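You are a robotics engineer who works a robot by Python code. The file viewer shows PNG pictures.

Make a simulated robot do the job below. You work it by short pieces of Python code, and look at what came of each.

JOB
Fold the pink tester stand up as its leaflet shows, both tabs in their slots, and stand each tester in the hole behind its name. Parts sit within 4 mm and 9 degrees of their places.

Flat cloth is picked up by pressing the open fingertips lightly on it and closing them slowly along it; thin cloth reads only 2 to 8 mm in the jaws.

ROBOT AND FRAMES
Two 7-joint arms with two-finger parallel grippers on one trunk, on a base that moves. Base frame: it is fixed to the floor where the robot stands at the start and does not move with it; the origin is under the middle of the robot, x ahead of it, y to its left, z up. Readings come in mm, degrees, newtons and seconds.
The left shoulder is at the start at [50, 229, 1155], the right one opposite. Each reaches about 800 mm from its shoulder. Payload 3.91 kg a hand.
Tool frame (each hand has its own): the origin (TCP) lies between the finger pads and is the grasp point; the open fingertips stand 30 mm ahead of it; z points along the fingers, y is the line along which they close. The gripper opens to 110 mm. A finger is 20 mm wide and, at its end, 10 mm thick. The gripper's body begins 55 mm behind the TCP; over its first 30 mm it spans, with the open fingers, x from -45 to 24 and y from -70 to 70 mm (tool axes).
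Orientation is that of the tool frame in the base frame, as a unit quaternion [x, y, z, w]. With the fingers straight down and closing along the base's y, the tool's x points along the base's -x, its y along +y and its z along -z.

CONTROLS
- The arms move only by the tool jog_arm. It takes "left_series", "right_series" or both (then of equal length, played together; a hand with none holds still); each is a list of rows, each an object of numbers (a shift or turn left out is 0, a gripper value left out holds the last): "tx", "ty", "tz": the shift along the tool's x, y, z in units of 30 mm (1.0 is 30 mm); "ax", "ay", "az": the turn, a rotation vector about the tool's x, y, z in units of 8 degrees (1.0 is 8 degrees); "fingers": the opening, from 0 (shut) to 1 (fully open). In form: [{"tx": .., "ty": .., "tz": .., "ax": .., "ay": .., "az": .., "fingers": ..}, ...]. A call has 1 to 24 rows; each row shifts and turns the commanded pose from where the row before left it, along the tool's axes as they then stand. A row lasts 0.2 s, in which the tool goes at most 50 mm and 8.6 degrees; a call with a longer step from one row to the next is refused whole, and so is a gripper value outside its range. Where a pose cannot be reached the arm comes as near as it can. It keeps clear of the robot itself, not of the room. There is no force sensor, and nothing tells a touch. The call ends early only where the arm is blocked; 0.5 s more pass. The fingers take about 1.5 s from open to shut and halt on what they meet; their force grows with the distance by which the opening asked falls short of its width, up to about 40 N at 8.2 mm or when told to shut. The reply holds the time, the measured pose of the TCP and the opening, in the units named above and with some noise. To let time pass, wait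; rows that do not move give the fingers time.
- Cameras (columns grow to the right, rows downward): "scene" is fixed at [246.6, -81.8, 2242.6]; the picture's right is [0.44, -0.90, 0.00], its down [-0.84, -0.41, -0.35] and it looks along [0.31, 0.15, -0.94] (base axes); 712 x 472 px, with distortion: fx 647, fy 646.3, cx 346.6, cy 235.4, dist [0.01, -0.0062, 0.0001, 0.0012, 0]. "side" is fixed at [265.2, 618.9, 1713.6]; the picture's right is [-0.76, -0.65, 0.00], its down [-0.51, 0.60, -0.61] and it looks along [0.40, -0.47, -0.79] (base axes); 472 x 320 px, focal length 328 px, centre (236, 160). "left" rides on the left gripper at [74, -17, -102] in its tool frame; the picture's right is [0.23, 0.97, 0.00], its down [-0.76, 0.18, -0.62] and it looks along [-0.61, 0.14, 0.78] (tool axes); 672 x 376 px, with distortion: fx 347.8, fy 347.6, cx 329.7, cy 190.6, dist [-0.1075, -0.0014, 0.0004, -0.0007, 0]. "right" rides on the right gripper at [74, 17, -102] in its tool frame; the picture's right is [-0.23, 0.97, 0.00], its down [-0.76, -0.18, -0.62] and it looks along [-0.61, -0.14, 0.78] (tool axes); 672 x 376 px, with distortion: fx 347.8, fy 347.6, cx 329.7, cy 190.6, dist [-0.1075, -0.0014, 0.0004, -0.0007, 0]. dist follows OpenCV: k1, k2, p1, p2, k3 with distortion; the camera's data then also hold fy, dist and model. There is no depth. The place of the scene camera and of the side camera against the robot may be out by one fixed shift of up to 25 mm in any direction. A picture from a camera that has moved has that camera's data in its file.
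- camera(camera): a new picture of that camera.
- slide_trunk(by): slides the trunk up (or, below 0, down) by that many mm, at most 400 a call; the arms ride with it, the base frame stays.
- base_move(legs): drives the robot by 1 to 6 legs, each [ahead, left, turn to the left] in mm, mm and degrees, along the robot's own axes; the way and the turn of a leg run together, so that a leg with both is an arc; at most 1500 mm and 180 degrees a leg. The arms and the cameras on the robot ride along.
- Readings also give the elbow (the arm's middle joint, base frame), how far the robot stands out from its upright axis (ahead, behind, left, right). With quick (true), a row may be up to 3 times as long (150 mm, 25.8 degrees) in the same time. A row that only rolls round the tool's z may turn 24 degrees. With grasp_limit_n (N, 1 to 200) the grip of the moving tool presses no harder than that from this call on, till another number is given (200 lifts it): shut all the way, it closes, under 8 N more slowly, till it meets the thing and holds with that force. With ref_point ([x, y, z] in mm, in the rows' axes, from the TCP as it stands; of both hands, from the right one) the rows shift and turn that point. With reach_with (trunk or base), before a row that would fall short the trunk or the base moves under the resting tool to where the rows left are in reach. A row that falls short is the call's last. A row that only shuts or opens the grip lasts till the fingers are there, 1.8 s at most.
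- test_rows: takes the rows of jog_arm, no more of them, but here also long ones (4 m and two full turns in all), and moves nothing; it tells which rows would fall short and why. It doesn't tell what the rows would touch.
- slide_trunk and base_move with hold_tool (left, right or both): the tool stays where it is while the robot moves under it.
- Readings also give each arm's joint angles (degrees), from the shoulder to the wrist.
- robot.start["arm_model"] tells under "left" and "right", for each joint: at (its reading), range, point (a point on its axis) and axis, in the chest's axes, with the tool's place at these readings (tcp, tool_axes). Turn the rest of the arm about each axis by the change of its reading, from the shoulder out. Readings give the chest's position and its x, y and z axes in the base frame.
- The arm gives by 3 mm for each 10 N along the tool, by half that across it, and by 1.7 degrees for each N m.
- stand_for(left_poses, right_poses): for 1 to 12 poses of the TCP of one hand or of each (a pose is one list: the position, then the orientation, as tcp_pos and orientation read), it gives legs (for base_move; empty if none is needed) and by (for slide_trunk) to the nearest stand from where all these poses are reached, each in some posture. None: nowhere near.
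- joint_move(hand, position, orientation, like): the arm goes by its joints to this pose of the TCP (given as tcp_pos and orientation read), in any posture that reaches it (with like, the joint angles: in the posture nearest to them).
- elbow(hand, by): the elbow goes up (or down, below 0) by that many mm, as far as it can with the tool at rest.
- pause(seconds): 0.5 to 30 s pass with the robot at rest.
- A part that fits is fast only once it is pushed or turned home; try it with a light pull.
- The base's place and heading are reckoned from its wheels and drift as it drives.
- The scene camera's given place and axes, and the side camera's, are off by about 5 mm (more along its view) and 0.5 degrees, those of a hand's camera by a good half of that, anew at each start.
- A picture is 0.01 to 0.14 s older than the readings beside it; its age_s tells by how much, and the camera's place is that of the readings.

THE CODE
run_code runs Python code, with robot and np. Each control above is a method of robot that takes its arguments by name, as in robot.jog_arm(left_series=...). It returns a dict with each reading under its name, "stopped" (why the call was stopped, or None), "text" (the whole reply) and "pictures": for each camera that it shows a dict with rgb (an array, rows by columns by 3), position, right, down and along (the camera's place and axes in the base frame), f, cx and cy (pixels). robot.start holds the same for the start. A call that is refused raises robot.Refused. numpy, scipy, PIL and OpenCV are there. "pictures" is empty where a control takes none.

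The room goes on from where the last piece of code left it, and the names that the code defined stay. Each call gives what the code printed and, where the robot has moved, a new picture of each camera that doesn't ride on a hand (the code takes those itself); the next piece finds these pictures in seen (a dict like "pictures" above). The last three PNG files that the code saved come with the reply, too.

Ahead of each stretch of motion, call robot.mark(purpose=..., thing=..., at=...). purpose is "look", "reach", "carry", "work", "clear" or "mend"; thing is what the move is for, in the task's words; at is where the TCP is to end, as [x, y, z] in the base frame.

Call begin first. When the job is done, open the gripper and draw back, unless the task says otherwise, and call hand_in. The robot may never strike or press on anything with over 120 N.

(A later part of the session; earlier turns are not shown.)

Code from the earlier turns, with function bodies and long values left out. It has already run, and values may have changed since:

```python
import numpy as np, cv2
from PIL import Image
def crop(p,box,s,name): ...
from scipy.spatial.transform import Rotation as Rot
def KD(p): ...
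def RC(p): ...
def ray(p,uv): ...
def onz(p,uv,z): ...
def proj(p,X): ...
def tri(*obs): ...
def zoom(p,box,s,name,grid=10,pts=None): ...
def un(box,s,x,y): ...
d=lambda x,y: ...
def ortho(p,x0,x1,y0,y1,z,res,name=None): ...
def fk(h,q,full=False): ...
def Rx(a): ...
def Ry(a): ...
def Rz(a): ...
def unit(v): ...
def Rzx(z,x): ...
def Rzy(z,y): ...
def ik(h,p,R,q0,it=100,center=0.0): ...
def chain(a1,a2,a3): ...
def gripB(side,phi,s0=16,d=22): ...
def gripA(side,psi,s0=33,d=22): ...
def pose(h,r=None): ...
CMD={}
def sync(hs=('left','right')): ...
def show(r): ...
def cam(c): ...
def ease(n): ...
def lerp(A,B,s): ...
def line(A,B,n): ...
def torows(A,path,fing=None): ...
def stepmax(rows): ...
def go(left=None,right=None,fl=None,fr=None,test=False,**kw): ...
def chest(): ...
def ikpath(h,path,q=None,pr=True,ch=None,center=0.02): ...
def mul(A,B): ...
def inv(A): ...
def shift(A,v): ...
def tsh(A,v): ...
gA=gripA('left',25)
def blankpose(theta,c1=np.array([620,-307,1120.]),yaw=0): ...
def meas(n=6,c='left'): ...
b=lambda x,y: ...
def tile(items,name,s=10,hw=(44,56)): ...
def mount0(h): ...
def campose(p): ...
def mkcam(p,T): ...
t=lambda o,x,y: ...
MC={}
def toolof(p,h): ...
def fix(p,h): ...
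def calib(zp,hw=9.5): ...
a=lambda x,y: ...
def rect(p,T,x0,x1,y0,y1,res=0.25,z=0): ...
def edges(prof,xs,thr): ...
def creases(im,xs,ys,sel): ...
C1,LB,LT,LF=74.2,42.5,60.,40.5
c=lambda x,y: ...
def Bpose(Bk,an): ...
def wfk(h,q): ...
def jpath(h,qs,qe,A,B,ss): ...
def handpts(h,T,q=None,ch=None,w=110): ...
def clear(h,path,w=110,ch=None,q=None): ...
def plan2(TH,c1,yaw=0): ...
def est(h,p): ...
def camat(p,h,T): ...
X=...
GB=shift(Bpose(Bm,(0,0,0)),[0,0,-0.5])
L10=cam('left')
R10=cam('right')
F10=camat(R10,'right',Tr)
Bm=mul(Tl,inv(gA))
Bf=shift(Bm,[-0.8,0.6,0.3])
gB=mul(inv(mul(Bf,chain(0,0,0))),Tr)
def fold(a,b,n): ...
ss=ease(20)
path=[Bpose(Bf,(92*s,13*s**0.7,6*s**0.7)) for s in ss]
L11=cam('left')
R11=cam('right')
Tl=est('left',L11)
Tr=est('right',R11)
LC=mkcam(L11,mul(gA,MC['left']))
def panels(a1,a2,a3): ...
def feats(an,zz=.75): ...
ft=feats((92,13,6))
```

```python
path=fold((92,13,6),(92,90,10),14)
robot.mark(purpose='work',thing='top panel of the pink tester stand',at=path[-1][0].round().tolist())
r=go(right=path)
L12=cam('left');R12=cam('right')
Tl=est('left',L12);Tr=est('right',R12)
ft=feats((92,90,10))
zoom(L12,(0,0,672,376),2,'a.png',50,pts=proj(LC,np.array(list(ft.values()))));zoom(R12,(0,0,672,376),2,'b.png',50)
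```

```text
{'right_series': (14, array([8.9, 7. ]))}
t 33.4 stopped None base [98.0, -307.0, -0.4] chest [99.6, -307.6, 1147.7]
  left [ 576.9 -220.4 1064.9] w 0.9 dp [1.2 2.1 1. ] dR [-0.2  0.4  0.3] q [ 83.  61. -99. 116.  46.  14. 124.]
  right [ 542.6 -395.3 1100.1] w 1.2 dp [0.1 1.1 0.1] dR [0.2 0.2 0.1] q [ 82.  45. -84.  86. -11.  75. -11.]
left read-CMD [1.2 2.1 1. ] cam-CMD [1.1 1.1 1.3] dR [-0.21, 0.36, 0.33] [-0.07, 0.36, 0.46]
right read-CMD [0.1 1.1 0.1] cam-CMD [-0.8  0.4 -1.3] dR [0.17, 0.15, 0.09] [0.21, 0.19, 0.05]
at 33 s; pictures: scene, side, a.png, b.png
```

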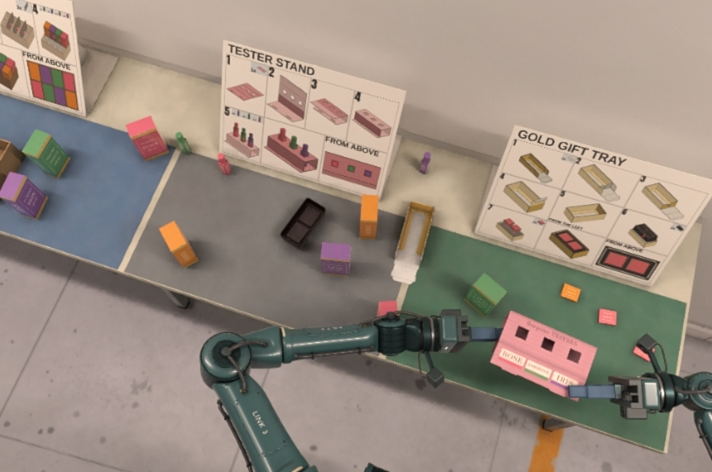

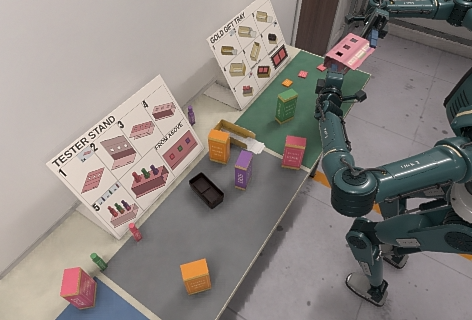

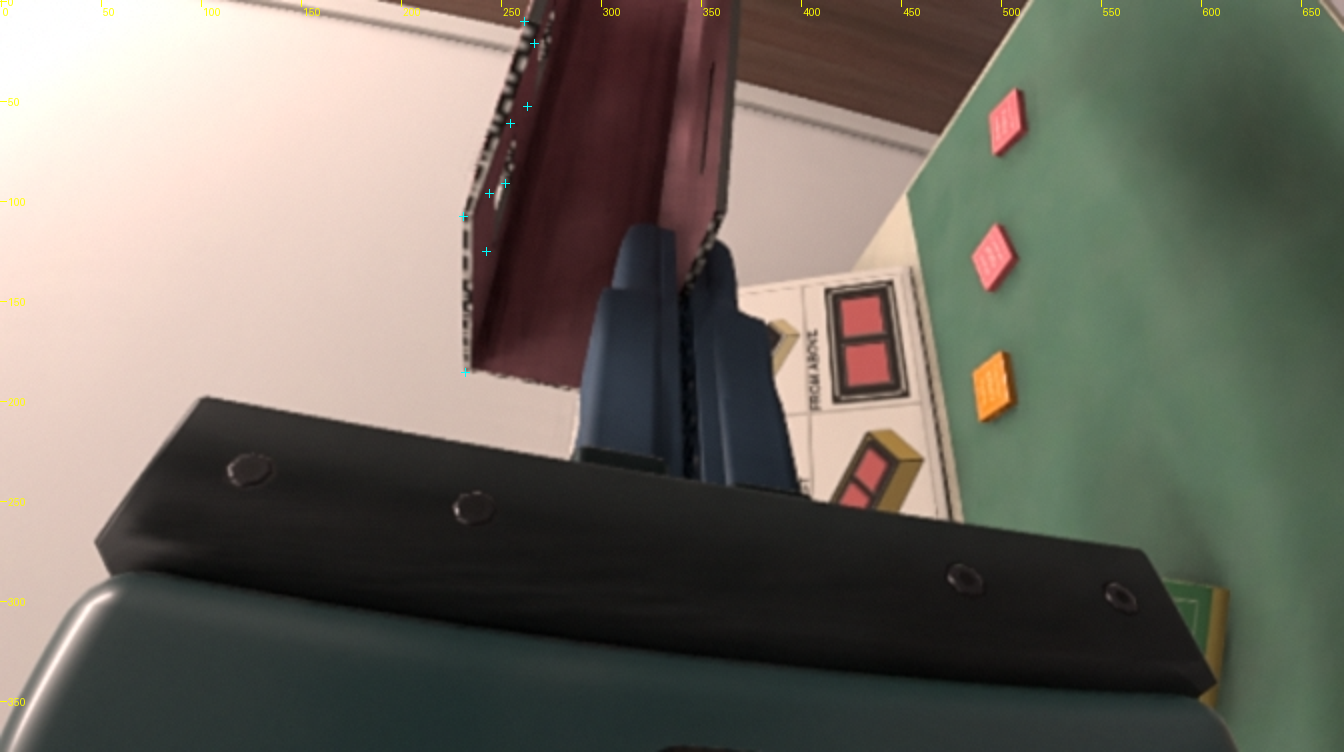

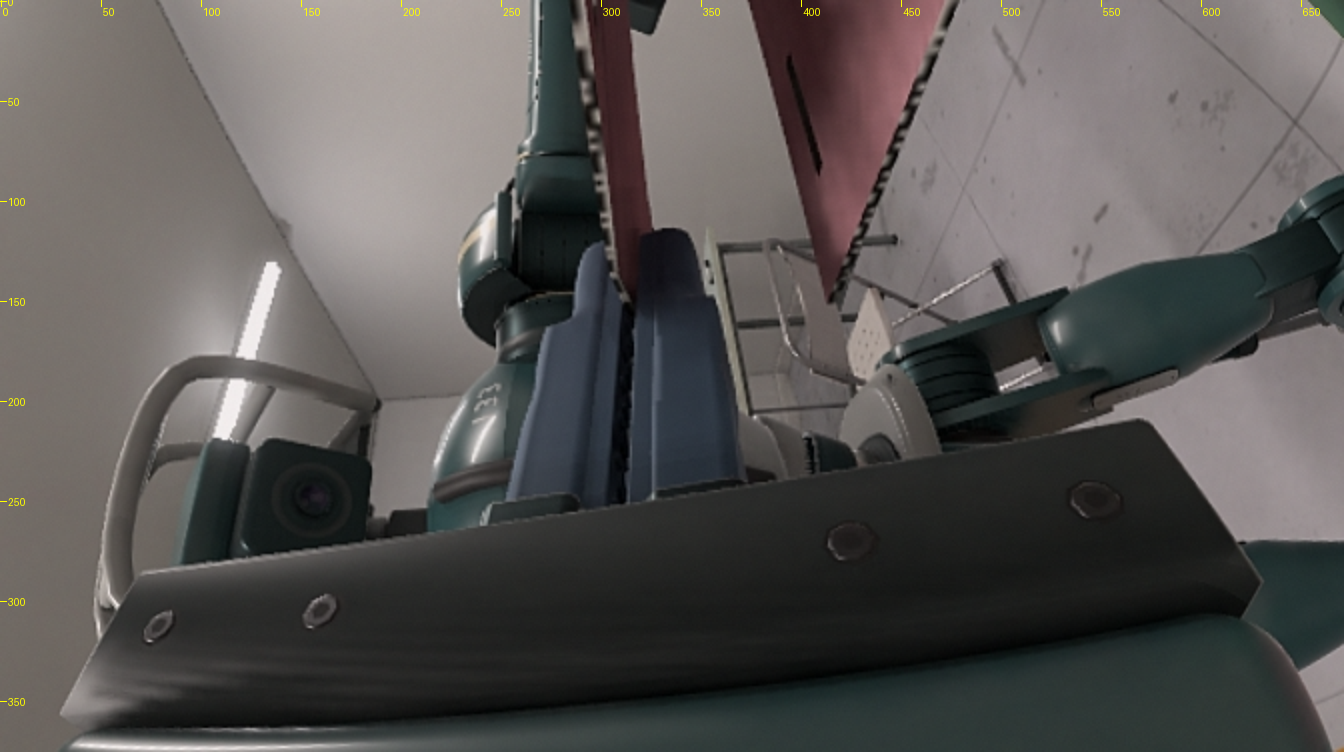

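```python
S12=seen['scene'];zoom(S12,(480,300,620,410),8,'c.png',0)
def frontpose(x,z,tot): return (np.array([x,0,z]),Ry(-tot))
p0,_=chain(92,90,10)
ss=ease(15);path=[]
for s in ss:
    w=min(1,s/0.6);w=w*w*(3-2*w)
    path.append(mul(mul(Bf,frontpose(p0[0]+(14.6-p0[0])*w,p0[2]+(48.5-p0[2])*w,192+78*s)),gB))
robot.mark(purpose='work',thing='front panel of the pink tester stand',at=path[-1][0].round().tolist())
r=go(right=path)
L13=cam('left');R13=cam('right')
Tl=est('left',L13);Tr=est('right',R13)
zoom(L13,(200,0,400,220),5,'a.png',20);zoom(R13,(0,0,672,376),2,'b.png',50)
```

```text
{'right_series': (15, array([1.8, 6.2]))}
t 36.7 stopped None base [98.0, -307.0, -0.4] chest [99.7, -307.0, 1152.0]
  left [ 575.6 -222.1 1063.8] w 0.9 dp [-0.1  0.4 -0.1] dR [-0.2  0.4 -0.1] q [ 84.  61. -99. 116.  45.  15. 124.]
  right [ 559.5 -396.2 1095.8] w 1.2 dp [-1.3  0.1 -0.1] dR [ 0.1  0.1 -0.1] q [ 83.  54. -76. 103. -42.  53. -57.]
left read-CMD [-0.1  0.4 -0.1] cam-CMD [ 1.1 -0.6  0.8] dR [-0.23, 0.44, -0.06] [-0.19, 0.38, -0.1]
right read-CMD [-1.3  0.1 -0.1] cam-CMD [-0.3 -0.6 -0.3] dR [0.08, 0.12, -0.06] [0.17, 0.01, -0.03]
at 37 s; pictures: scene, side, c.png, a.png, b.png
```

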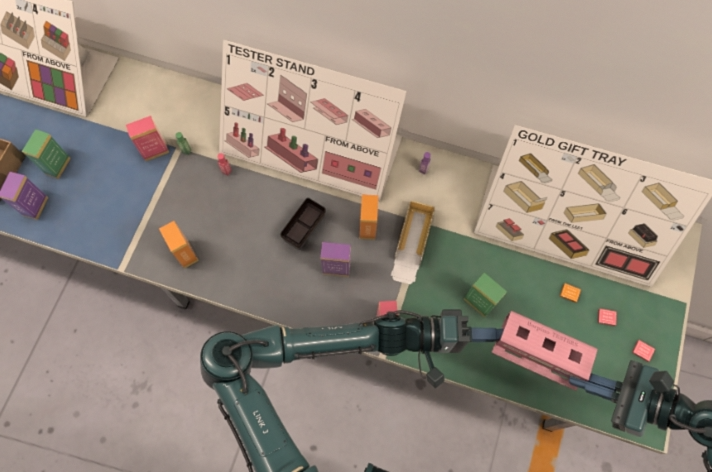

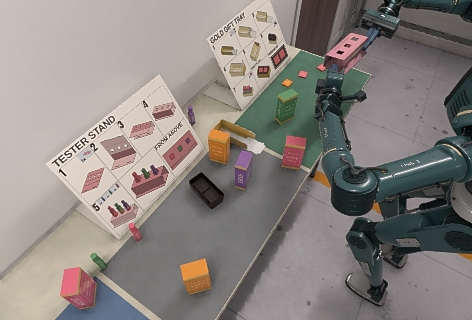

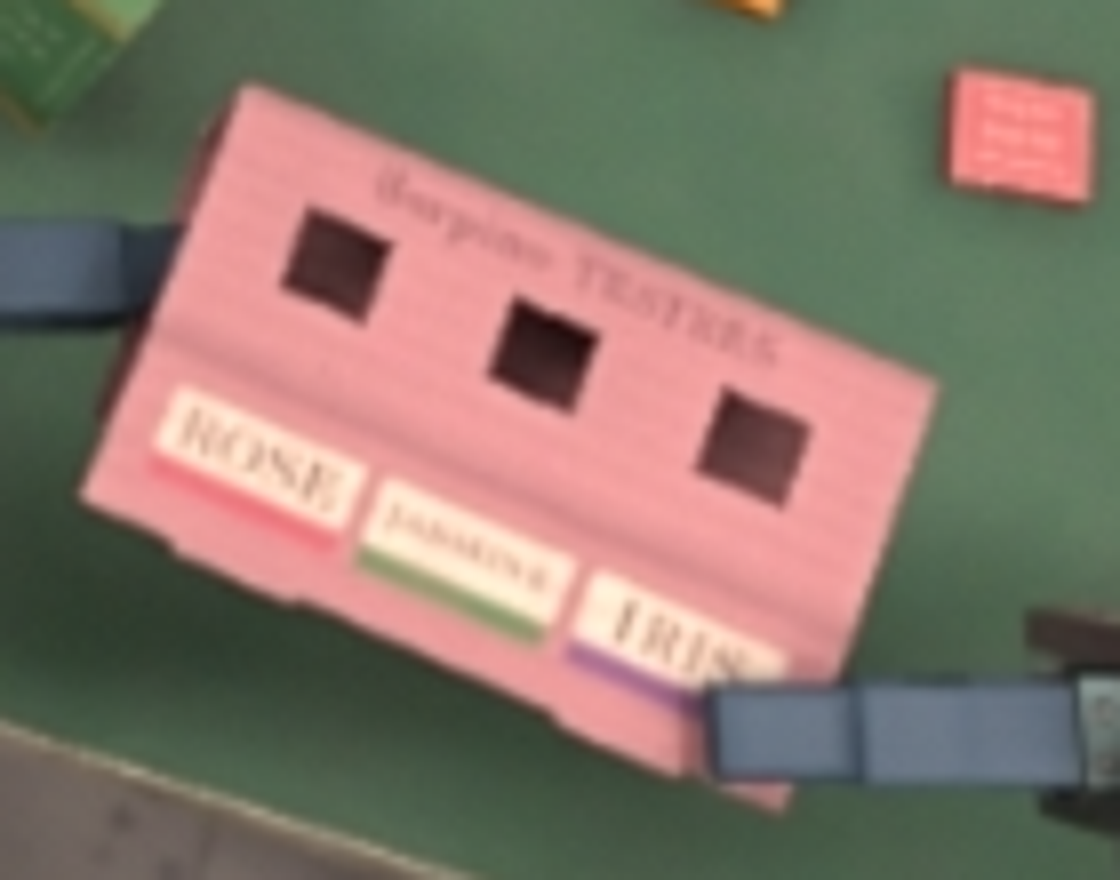

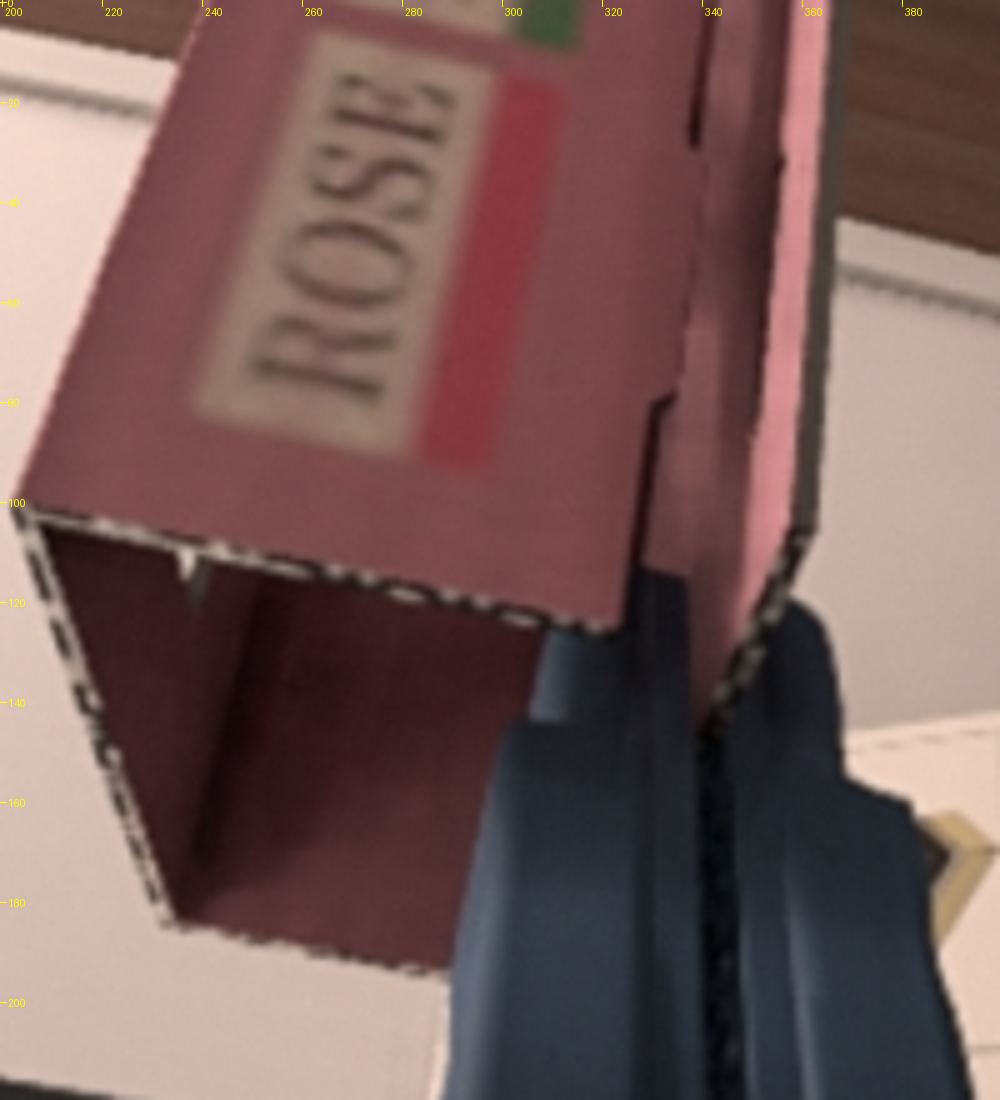

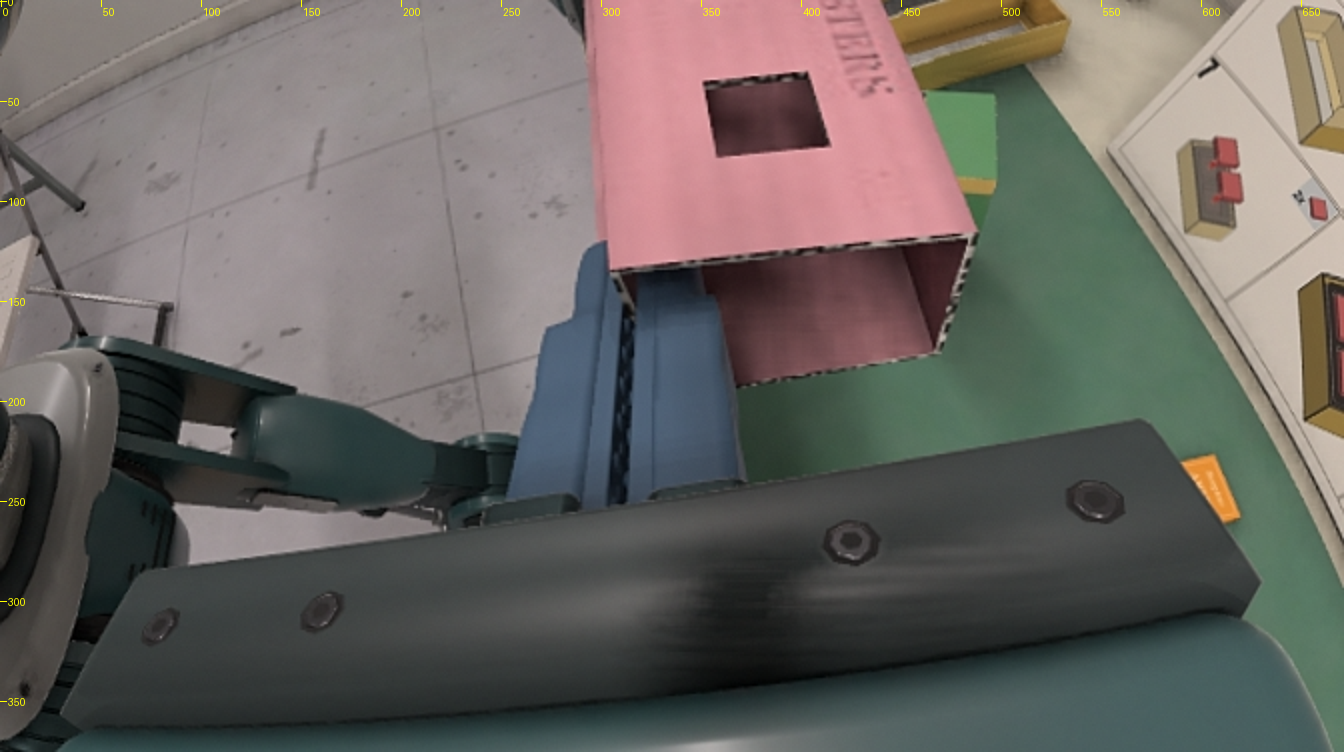

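```python
def enh(p,g=0.6):
    q=dict(p);q['rgb']=(255*(p['rgb']/255.)**g).astype(np.uint8);return q
def avg(c,n=4):
    ps=[cam(c) for i in range(n)];q=dict(ps[0]);q['rgb']=np.mean([p['rgb'] for p in ps],0).round().astype(np.uint8);return q
L13=avg('left')
zoom(enh(L13),(305,70,375,150),13,'a.png',10)
zoom(enh(L13),(320,0,380,90),12,'b.png',10)
```

```text
at 37 s; pictures: a.png, b.png
```

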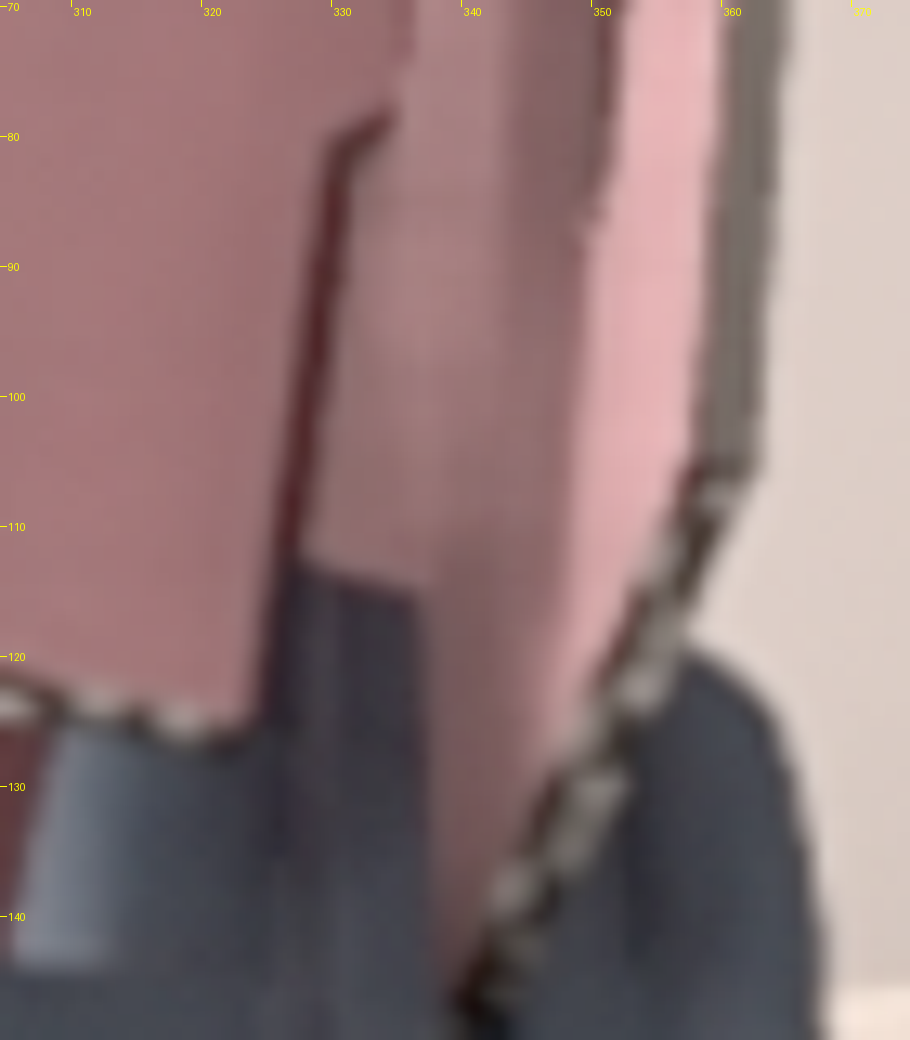

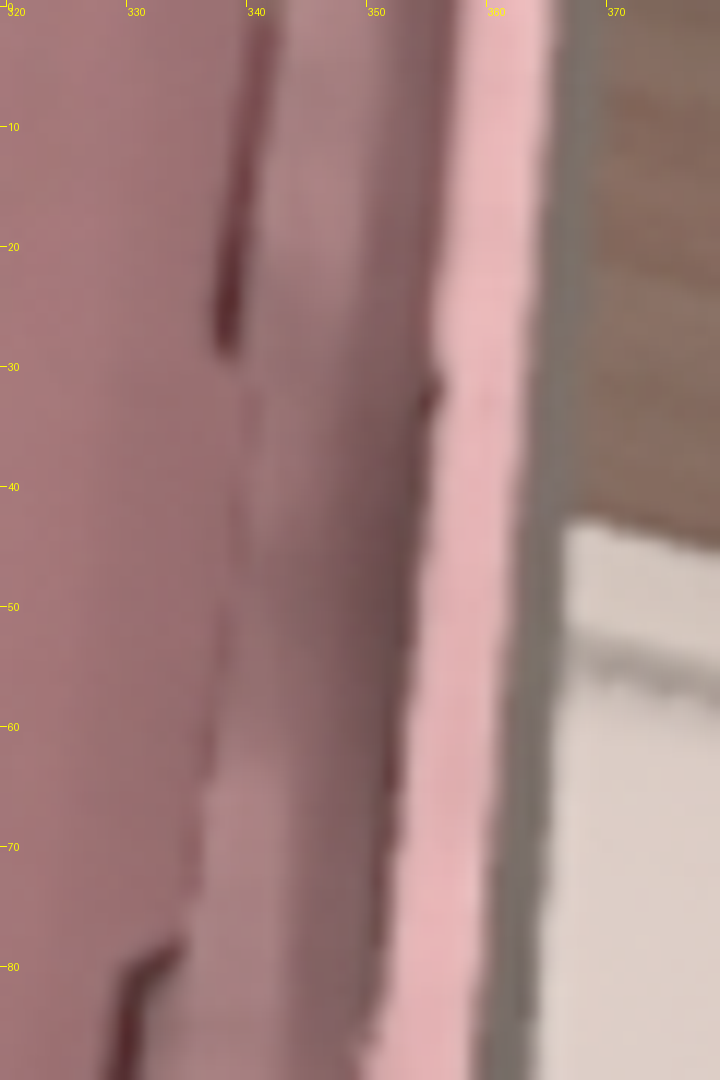

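```python
a=lambda x,y:un((305,70),13,x,y);z5=lambda x,y:un((200,0),5,x,y)
def onY(p,uv,Y):
    o,v=ray(p,uv);return o+v*(Y-o[1])/v[1]
print('cam',LC['position'])
for Y0 in(79.8,78.5):
    base=onY(LC,a(690,460),Y0)
    for k,uv in dict(base_top=a(690,460),base_bot=a(760,465),base_edge=a(450,1000),front_out=a(250,722),front_in=a(240,765),front_dark=a(285,728),c3=z5(13,505),c2=z5(165,925),back=z5(445,975)).items():
        print(Y0,k,onY(LC,uv,Y0)-[base[0],0,0])
    print('tab near end',onY(LC,a(395,100),Y0-23.3)-[base[0],0,0],'slot near end',onY(LC,a(585,235),Y0-19.8)-[base[0],0,0])
print('kinematic',mul(inv(mul(Tl,inv(gA))),mul(Tr,inv(gB)))[0])
```

```text
cam [-81.7 151.4  19.1]
79.8 base_top [ 0.  79.8  0.6]
79.8 base_bot [-0.4 79.8 -1. ]
79.8 base_edge [24.  79.8  0.8]
79.8 front_out [13.4 79.8  8.7]
79.8 front_in [15.3 79.8  8.6]
79.8 front_dark [13.3 79.8  7.7]
79.8 c3 [13.3 79.8 49.3]
79.8 c2 [72.7 79.8 41.6]
79.8 back [72.6 79.8 14.6]
tab near end [14.  56.5  6.8] slot near end [14. 60.  1.]
78.5 base_top [ 0.  78.5  0.3]
78.5 base_bot [-0.4 78.5 -1.3]
78.5 base_edge [24.5 78.5  0.5]
78.5 front_out [13.6 78.5  8.5]
78.5 front_in [15.6 78.5  8.4]
78.5 front_dark [13.6 78.5  7.5]
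78.5 c3 [13.5 78.5 49.8]
78.5 c2 [74.  78.5 42. ]
78.5 back [73.9 78.5 14.5]
tab near end [13.8 55.2  6.7] slot near end [13.9 58.7  0.7]
kinematic [12.2  0.5 47.7]
at 37 s; pictures: none, as the robot has not moved
```

```python
A=CMD['right'];T=shift(A,Bf[1]@[-0.6,0,-7.8])
robot.mark(purpose='work',thing='tabs of the pink tester stand',at=T[0].round().tolist())
r=go(right=[shift(A,Bf[1]@[-0.6,0,-d]) for d in(2.5,4.8,6.5,7.8)])
L14=avg('left');R14=cam('right')
Tl=est('left',L14);Tr=est('right',R14)
zoom(enh(L14),(310,0,380,150),7.5,'a.png',10);zoom(L14,(200,0,400,220),5,'b.png',20)
```

```text
{'right_series': (4, array([2.6, 0. ]))}
t 37.7 stopped None base [98.0, -307.0, -0.4] chest [99.8, -307.0, 1152.0]
  left [ 576.  -222.  1063.7] w 0.9 dp [ 0.3  0.5 -0.2] dR [-0.2  0.4 -0.1] q [ 83.  61. -99. 116.  45.  15. 124.]
  right [ 559.8 -395.8 1088.3] w 1.2 dp [-0.5  0.5  0.2] dR [0.2 0.1 0. ] q [ 82.  54. -77. 103. -43.  52. -58.]
left read-CMD [ 0.3  0.5 -0.2] cam-CMD [0.5 1.  1. ] dR [-0.23, 0.44, -0.06] [-0.18, 0.35, 0.03]
right read-CMD [-0.5  0.5  0.2] cam-CMD [-0.4 -0.9  0.2] dR [0.19, 0.14, 0.05] [0.3, 0.1, -0.01]
at 38 s; pictures: scene, side, a.png, b.png
```

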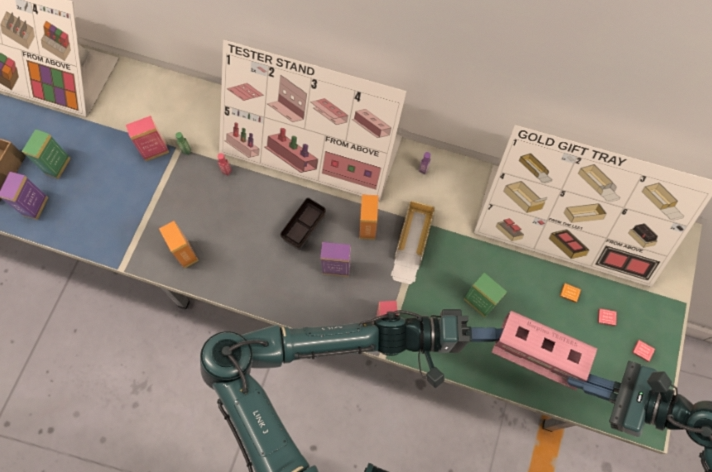

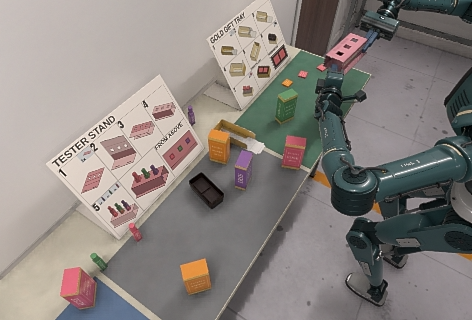

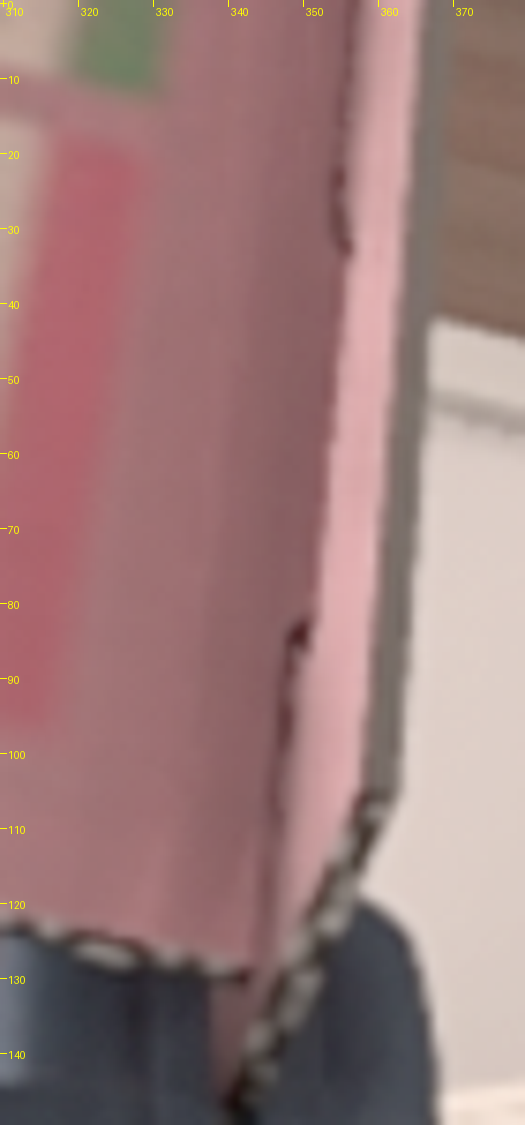

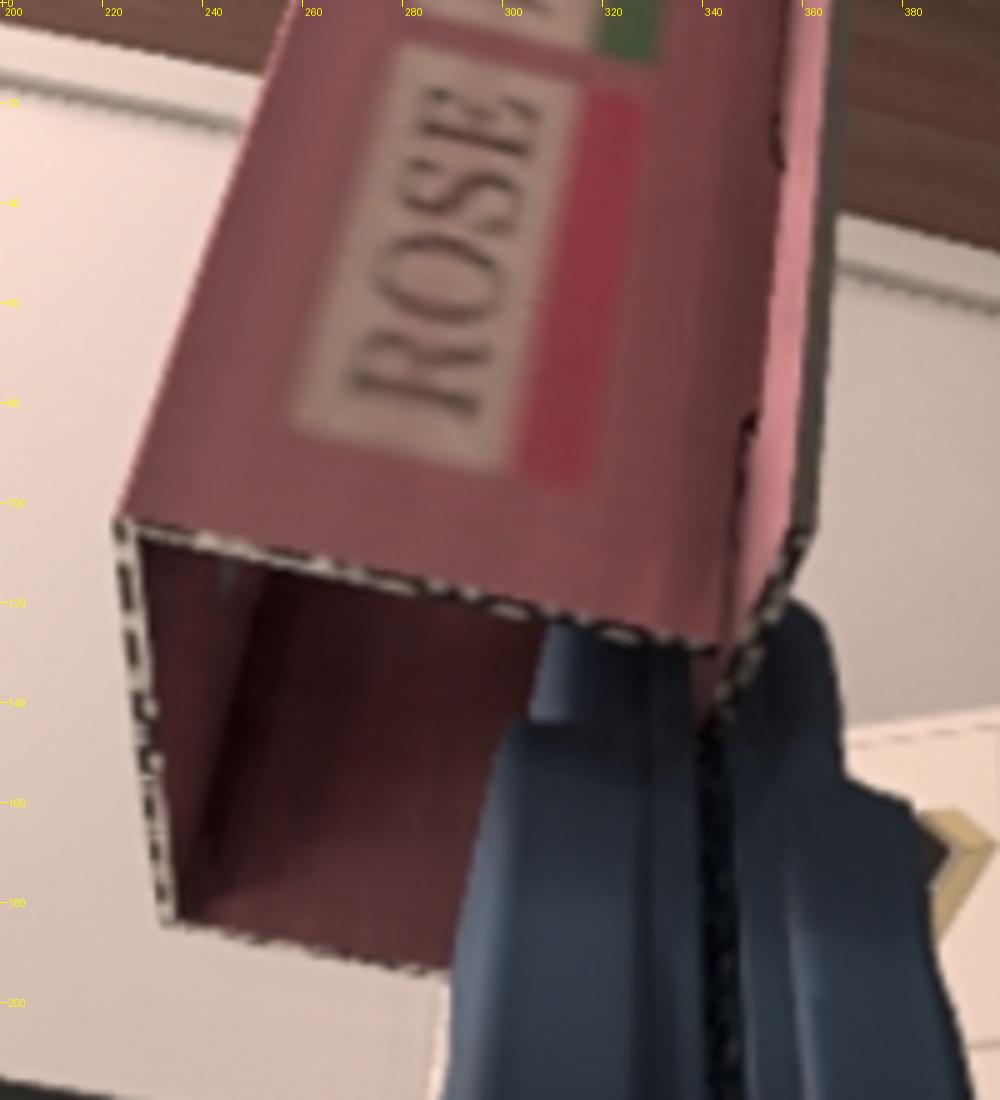

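```python
SEAT=CMD['right']
def measfront(p,name=None):
    return None
robot.mark(purpose='work',thing='tabs of the pink tester stand',at=(SEAT[0]+[0,0,-4]).round().tolist())
r=go(right=[shift(SEAT,[0,0,-d]) for d in(1.5,3,4)])
L15=avg('left');R15=cam('right')
Tl=est('left',L15);Tr=est('right',R15)
def side_by(ps,box,s,name):
    ims=[np.array(Image.fromarray(enh(p)['rgb']).crop(box).resize(((box[2]-box[0])*s,(box[3]-box[1])*s),Image.BICUBIC)) for p in ps]
    Image.fromarray(np.hstack(ims)).save(name)
side_by([L14,L15],(315,0,380,150),8,'a.png')
side_by([R14,R15],(280,0,500,210),3,'b.png')
```

```text
{'right_series': (3, array([1.5, 0. ]))}
t 38.5 stopped None base [98.0, -307.0, -0.4] chest [99.7, -307.0, 1152.0]
  left [ 576.7 -222.9 1062.8] w 0.9 dp [ 1.  -0.4 -1.1] dR [0.1 0.6 0. ] q [ 84.  61. -99. 116.  45.  14. 124.]
  right [ 560.3 -396.5 1084.8] w 1.2 dp [ 0.  -0.2  0.7] dR [ 0.8  0.  -0. ] q [ 81.  54. -76. 103. -42.  52. -59.]
left read-CMD [ 1.  -0.4 -1.1] cam-CMD [ 0.7 -0.2 -0.7] dR [0.07, 0.59, 0.02] [0.18, 0.42, 0.07]
right read-CMD [ 0.  -0.2  0.7] cam-CMD [ 0.4 -1.2  1.1] dR [0.77, 0.01, -0.03] [0.67, -0.05, 0.0]
at 39 s; pictures: scene, side, a.png, b.png
```

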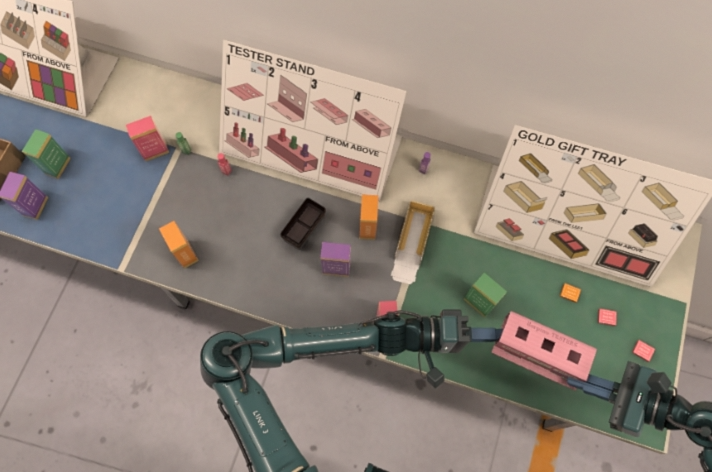

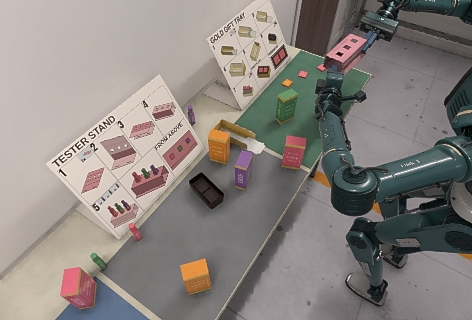

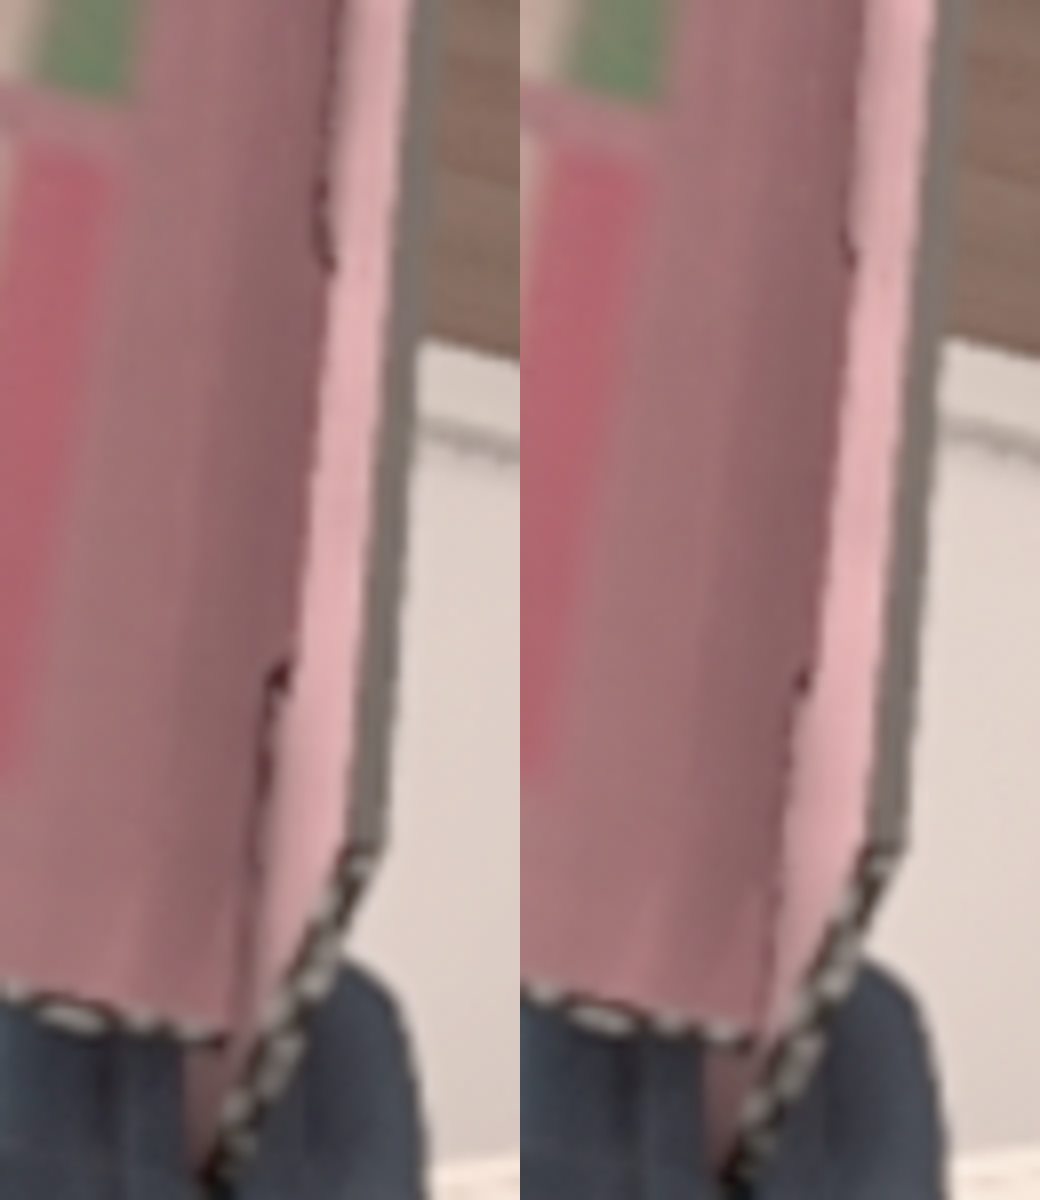

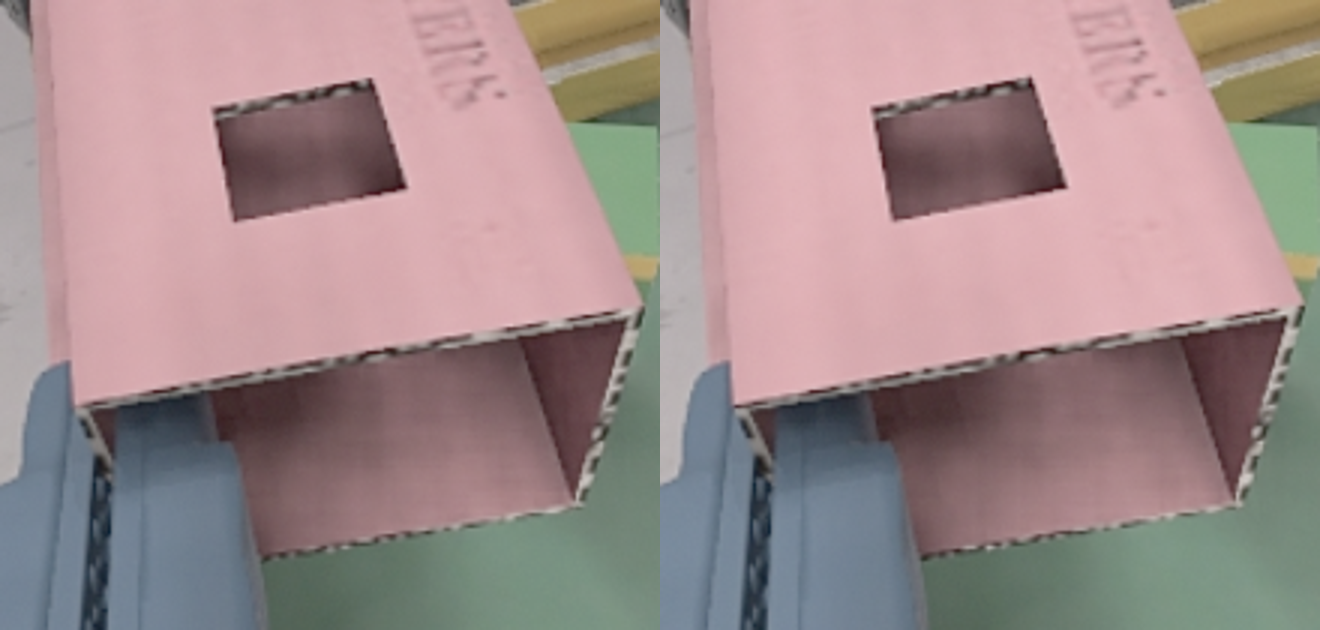

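```python
robot.mark(purpose='work',thing='tabs of the pink tester stand',at=(SEAT[0]+[0,0,2.5]).round().tolist())
r=go(right=[shift(SEAT,[0,0,d]) for d in(-1.5,0.8,2.5)])
L16=avg('left');R16=cam('right')
Tl=est('left',L16);Tr=est('right',R16)
side_by([L14,L15,L16],(315,0,380,150),7,'a.png')
```

```text
{'right_series': (3, array([2.5, 0. ]))}
t 39.5 stopped None base [98.0, -307.0, -0.4] chest [99.7, -307.0, 1152.0]
  left [ 575.4 -223.1 1065.4] w 0.9 dp [-0.3 -0.6  1.5] dR [-0.2  0.3 -0.1] q [ 83.  61. -99. 116.  46.  14. 124.]
  right [ 559.  -397.1 1090.3] w 1.2 dp [-1.3 -0.8 -0.3] dR [0.1 0.2 0.2] q [ 82.  54. -76. 103. -43.  52. -58.]
left read-CMD [-0.3 -0.6  1.5] cam-CMD [0.3 0.4 2. ] dR [-0.19, 0.28, -0.06] [-0.14, 0.31, -0.04]
right read-CMD [-1.3 -0.8 -0.3] cam-CMD [-1.6 -0.6 -0.2] dR [0.07, 0.17, 0.16] [0.09, 0.15, -0.05]
at 39 s; pictures: scene, side, a.png
```

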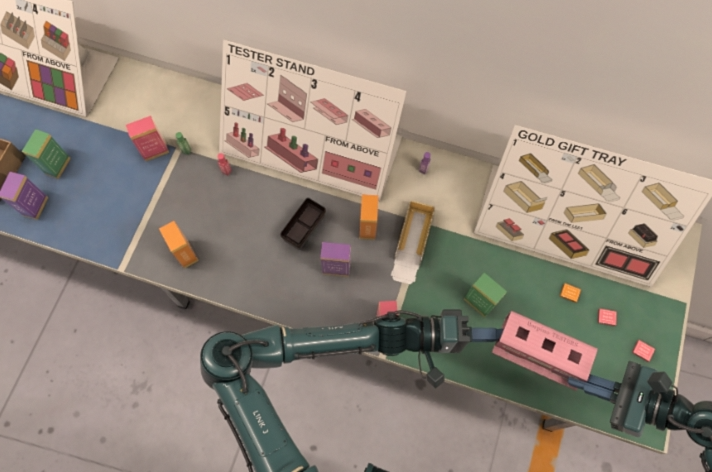

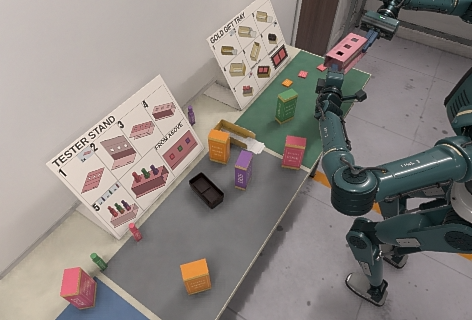

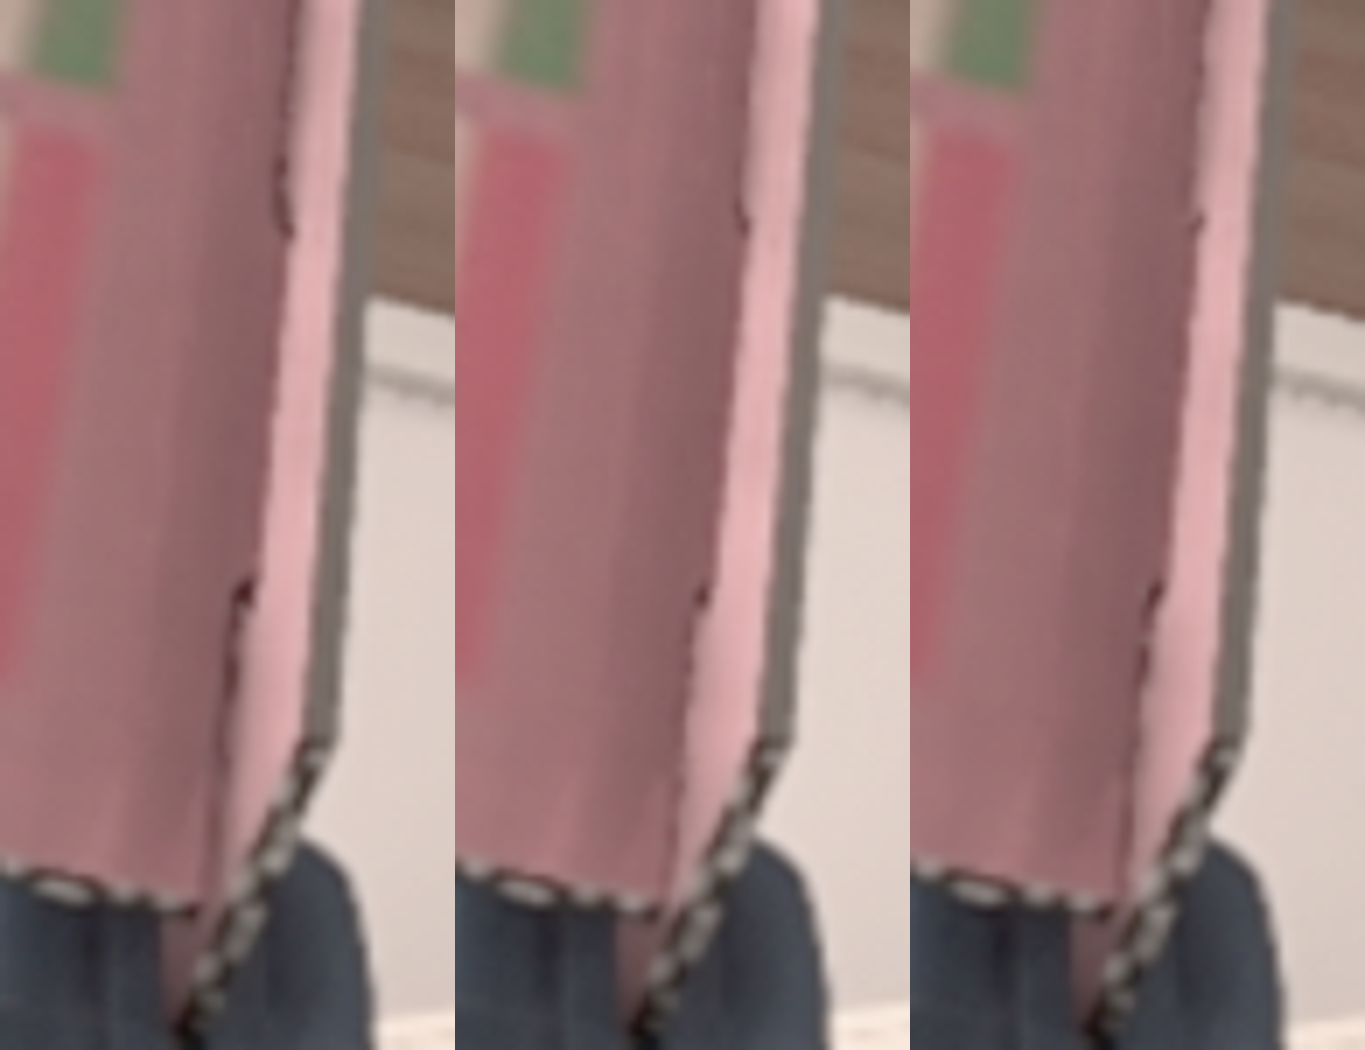

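```python
Al=CMD['left'];Lout=tsh(Al,[0,0,-45])
robot.mark(purpose='clear',thing='base of the pink tester stand',at=Lout[0].round().tolist())
Rn=shift(SEAT,[0,0,0.3])
lp=[Al,Al,Al]+line(Al,Lout,5)
r=go(lp,[Rn]*8,fl=[0.0,0.12,0.12]+[0.12]*5)
L17=avg('left');R17=cam('right')
Tl=est('left',L17);Tr=est('right',R17)
zoom(enh(L17),(200,0,420,220),5,'a.png',20)
side_by([R15,R17],(280,0,500,210),3,'b.png')
```

```text
{'left_series': (8, array([12.5,  0. ])), 'right_series': (8, array([2.2, 0. ]))}
t 41.6 stopped None base [98.0, -307.0, -0.4] chest [99.7, -307.0, 1152.0]
  left [ 555.5 -180.4 1062.7] w 13.0 dp [-1.   1.4 -1.1] dR [-0.2  0.3 -0.1] q [  89.   69. -107.  119.   38.   20.  131.]
  right [ 557.5 -397.  1088.6] w 1.2 dp [-2.8 -0.7  0.2] dR [0.1 0.2 0.2] q [ 82.  54. -76. 103. -43.  52. -58.]
left read-CMD [-1.   1.4 -1.1] cam-CMD [ 1.6  1.4 -1.2] dR [-0.19, 0.28, -0.06] [-0.21, 0.35, -0.02]
right read-CMD [-2.8 -0.7  0.2] cam-CMD [-3.  -0.4 -0.8] dR [0.07, 0.17, 0.16] [0.13, 0.13, 0.12]
at 42 s; pictures: scene, side, a.png, b.png
```

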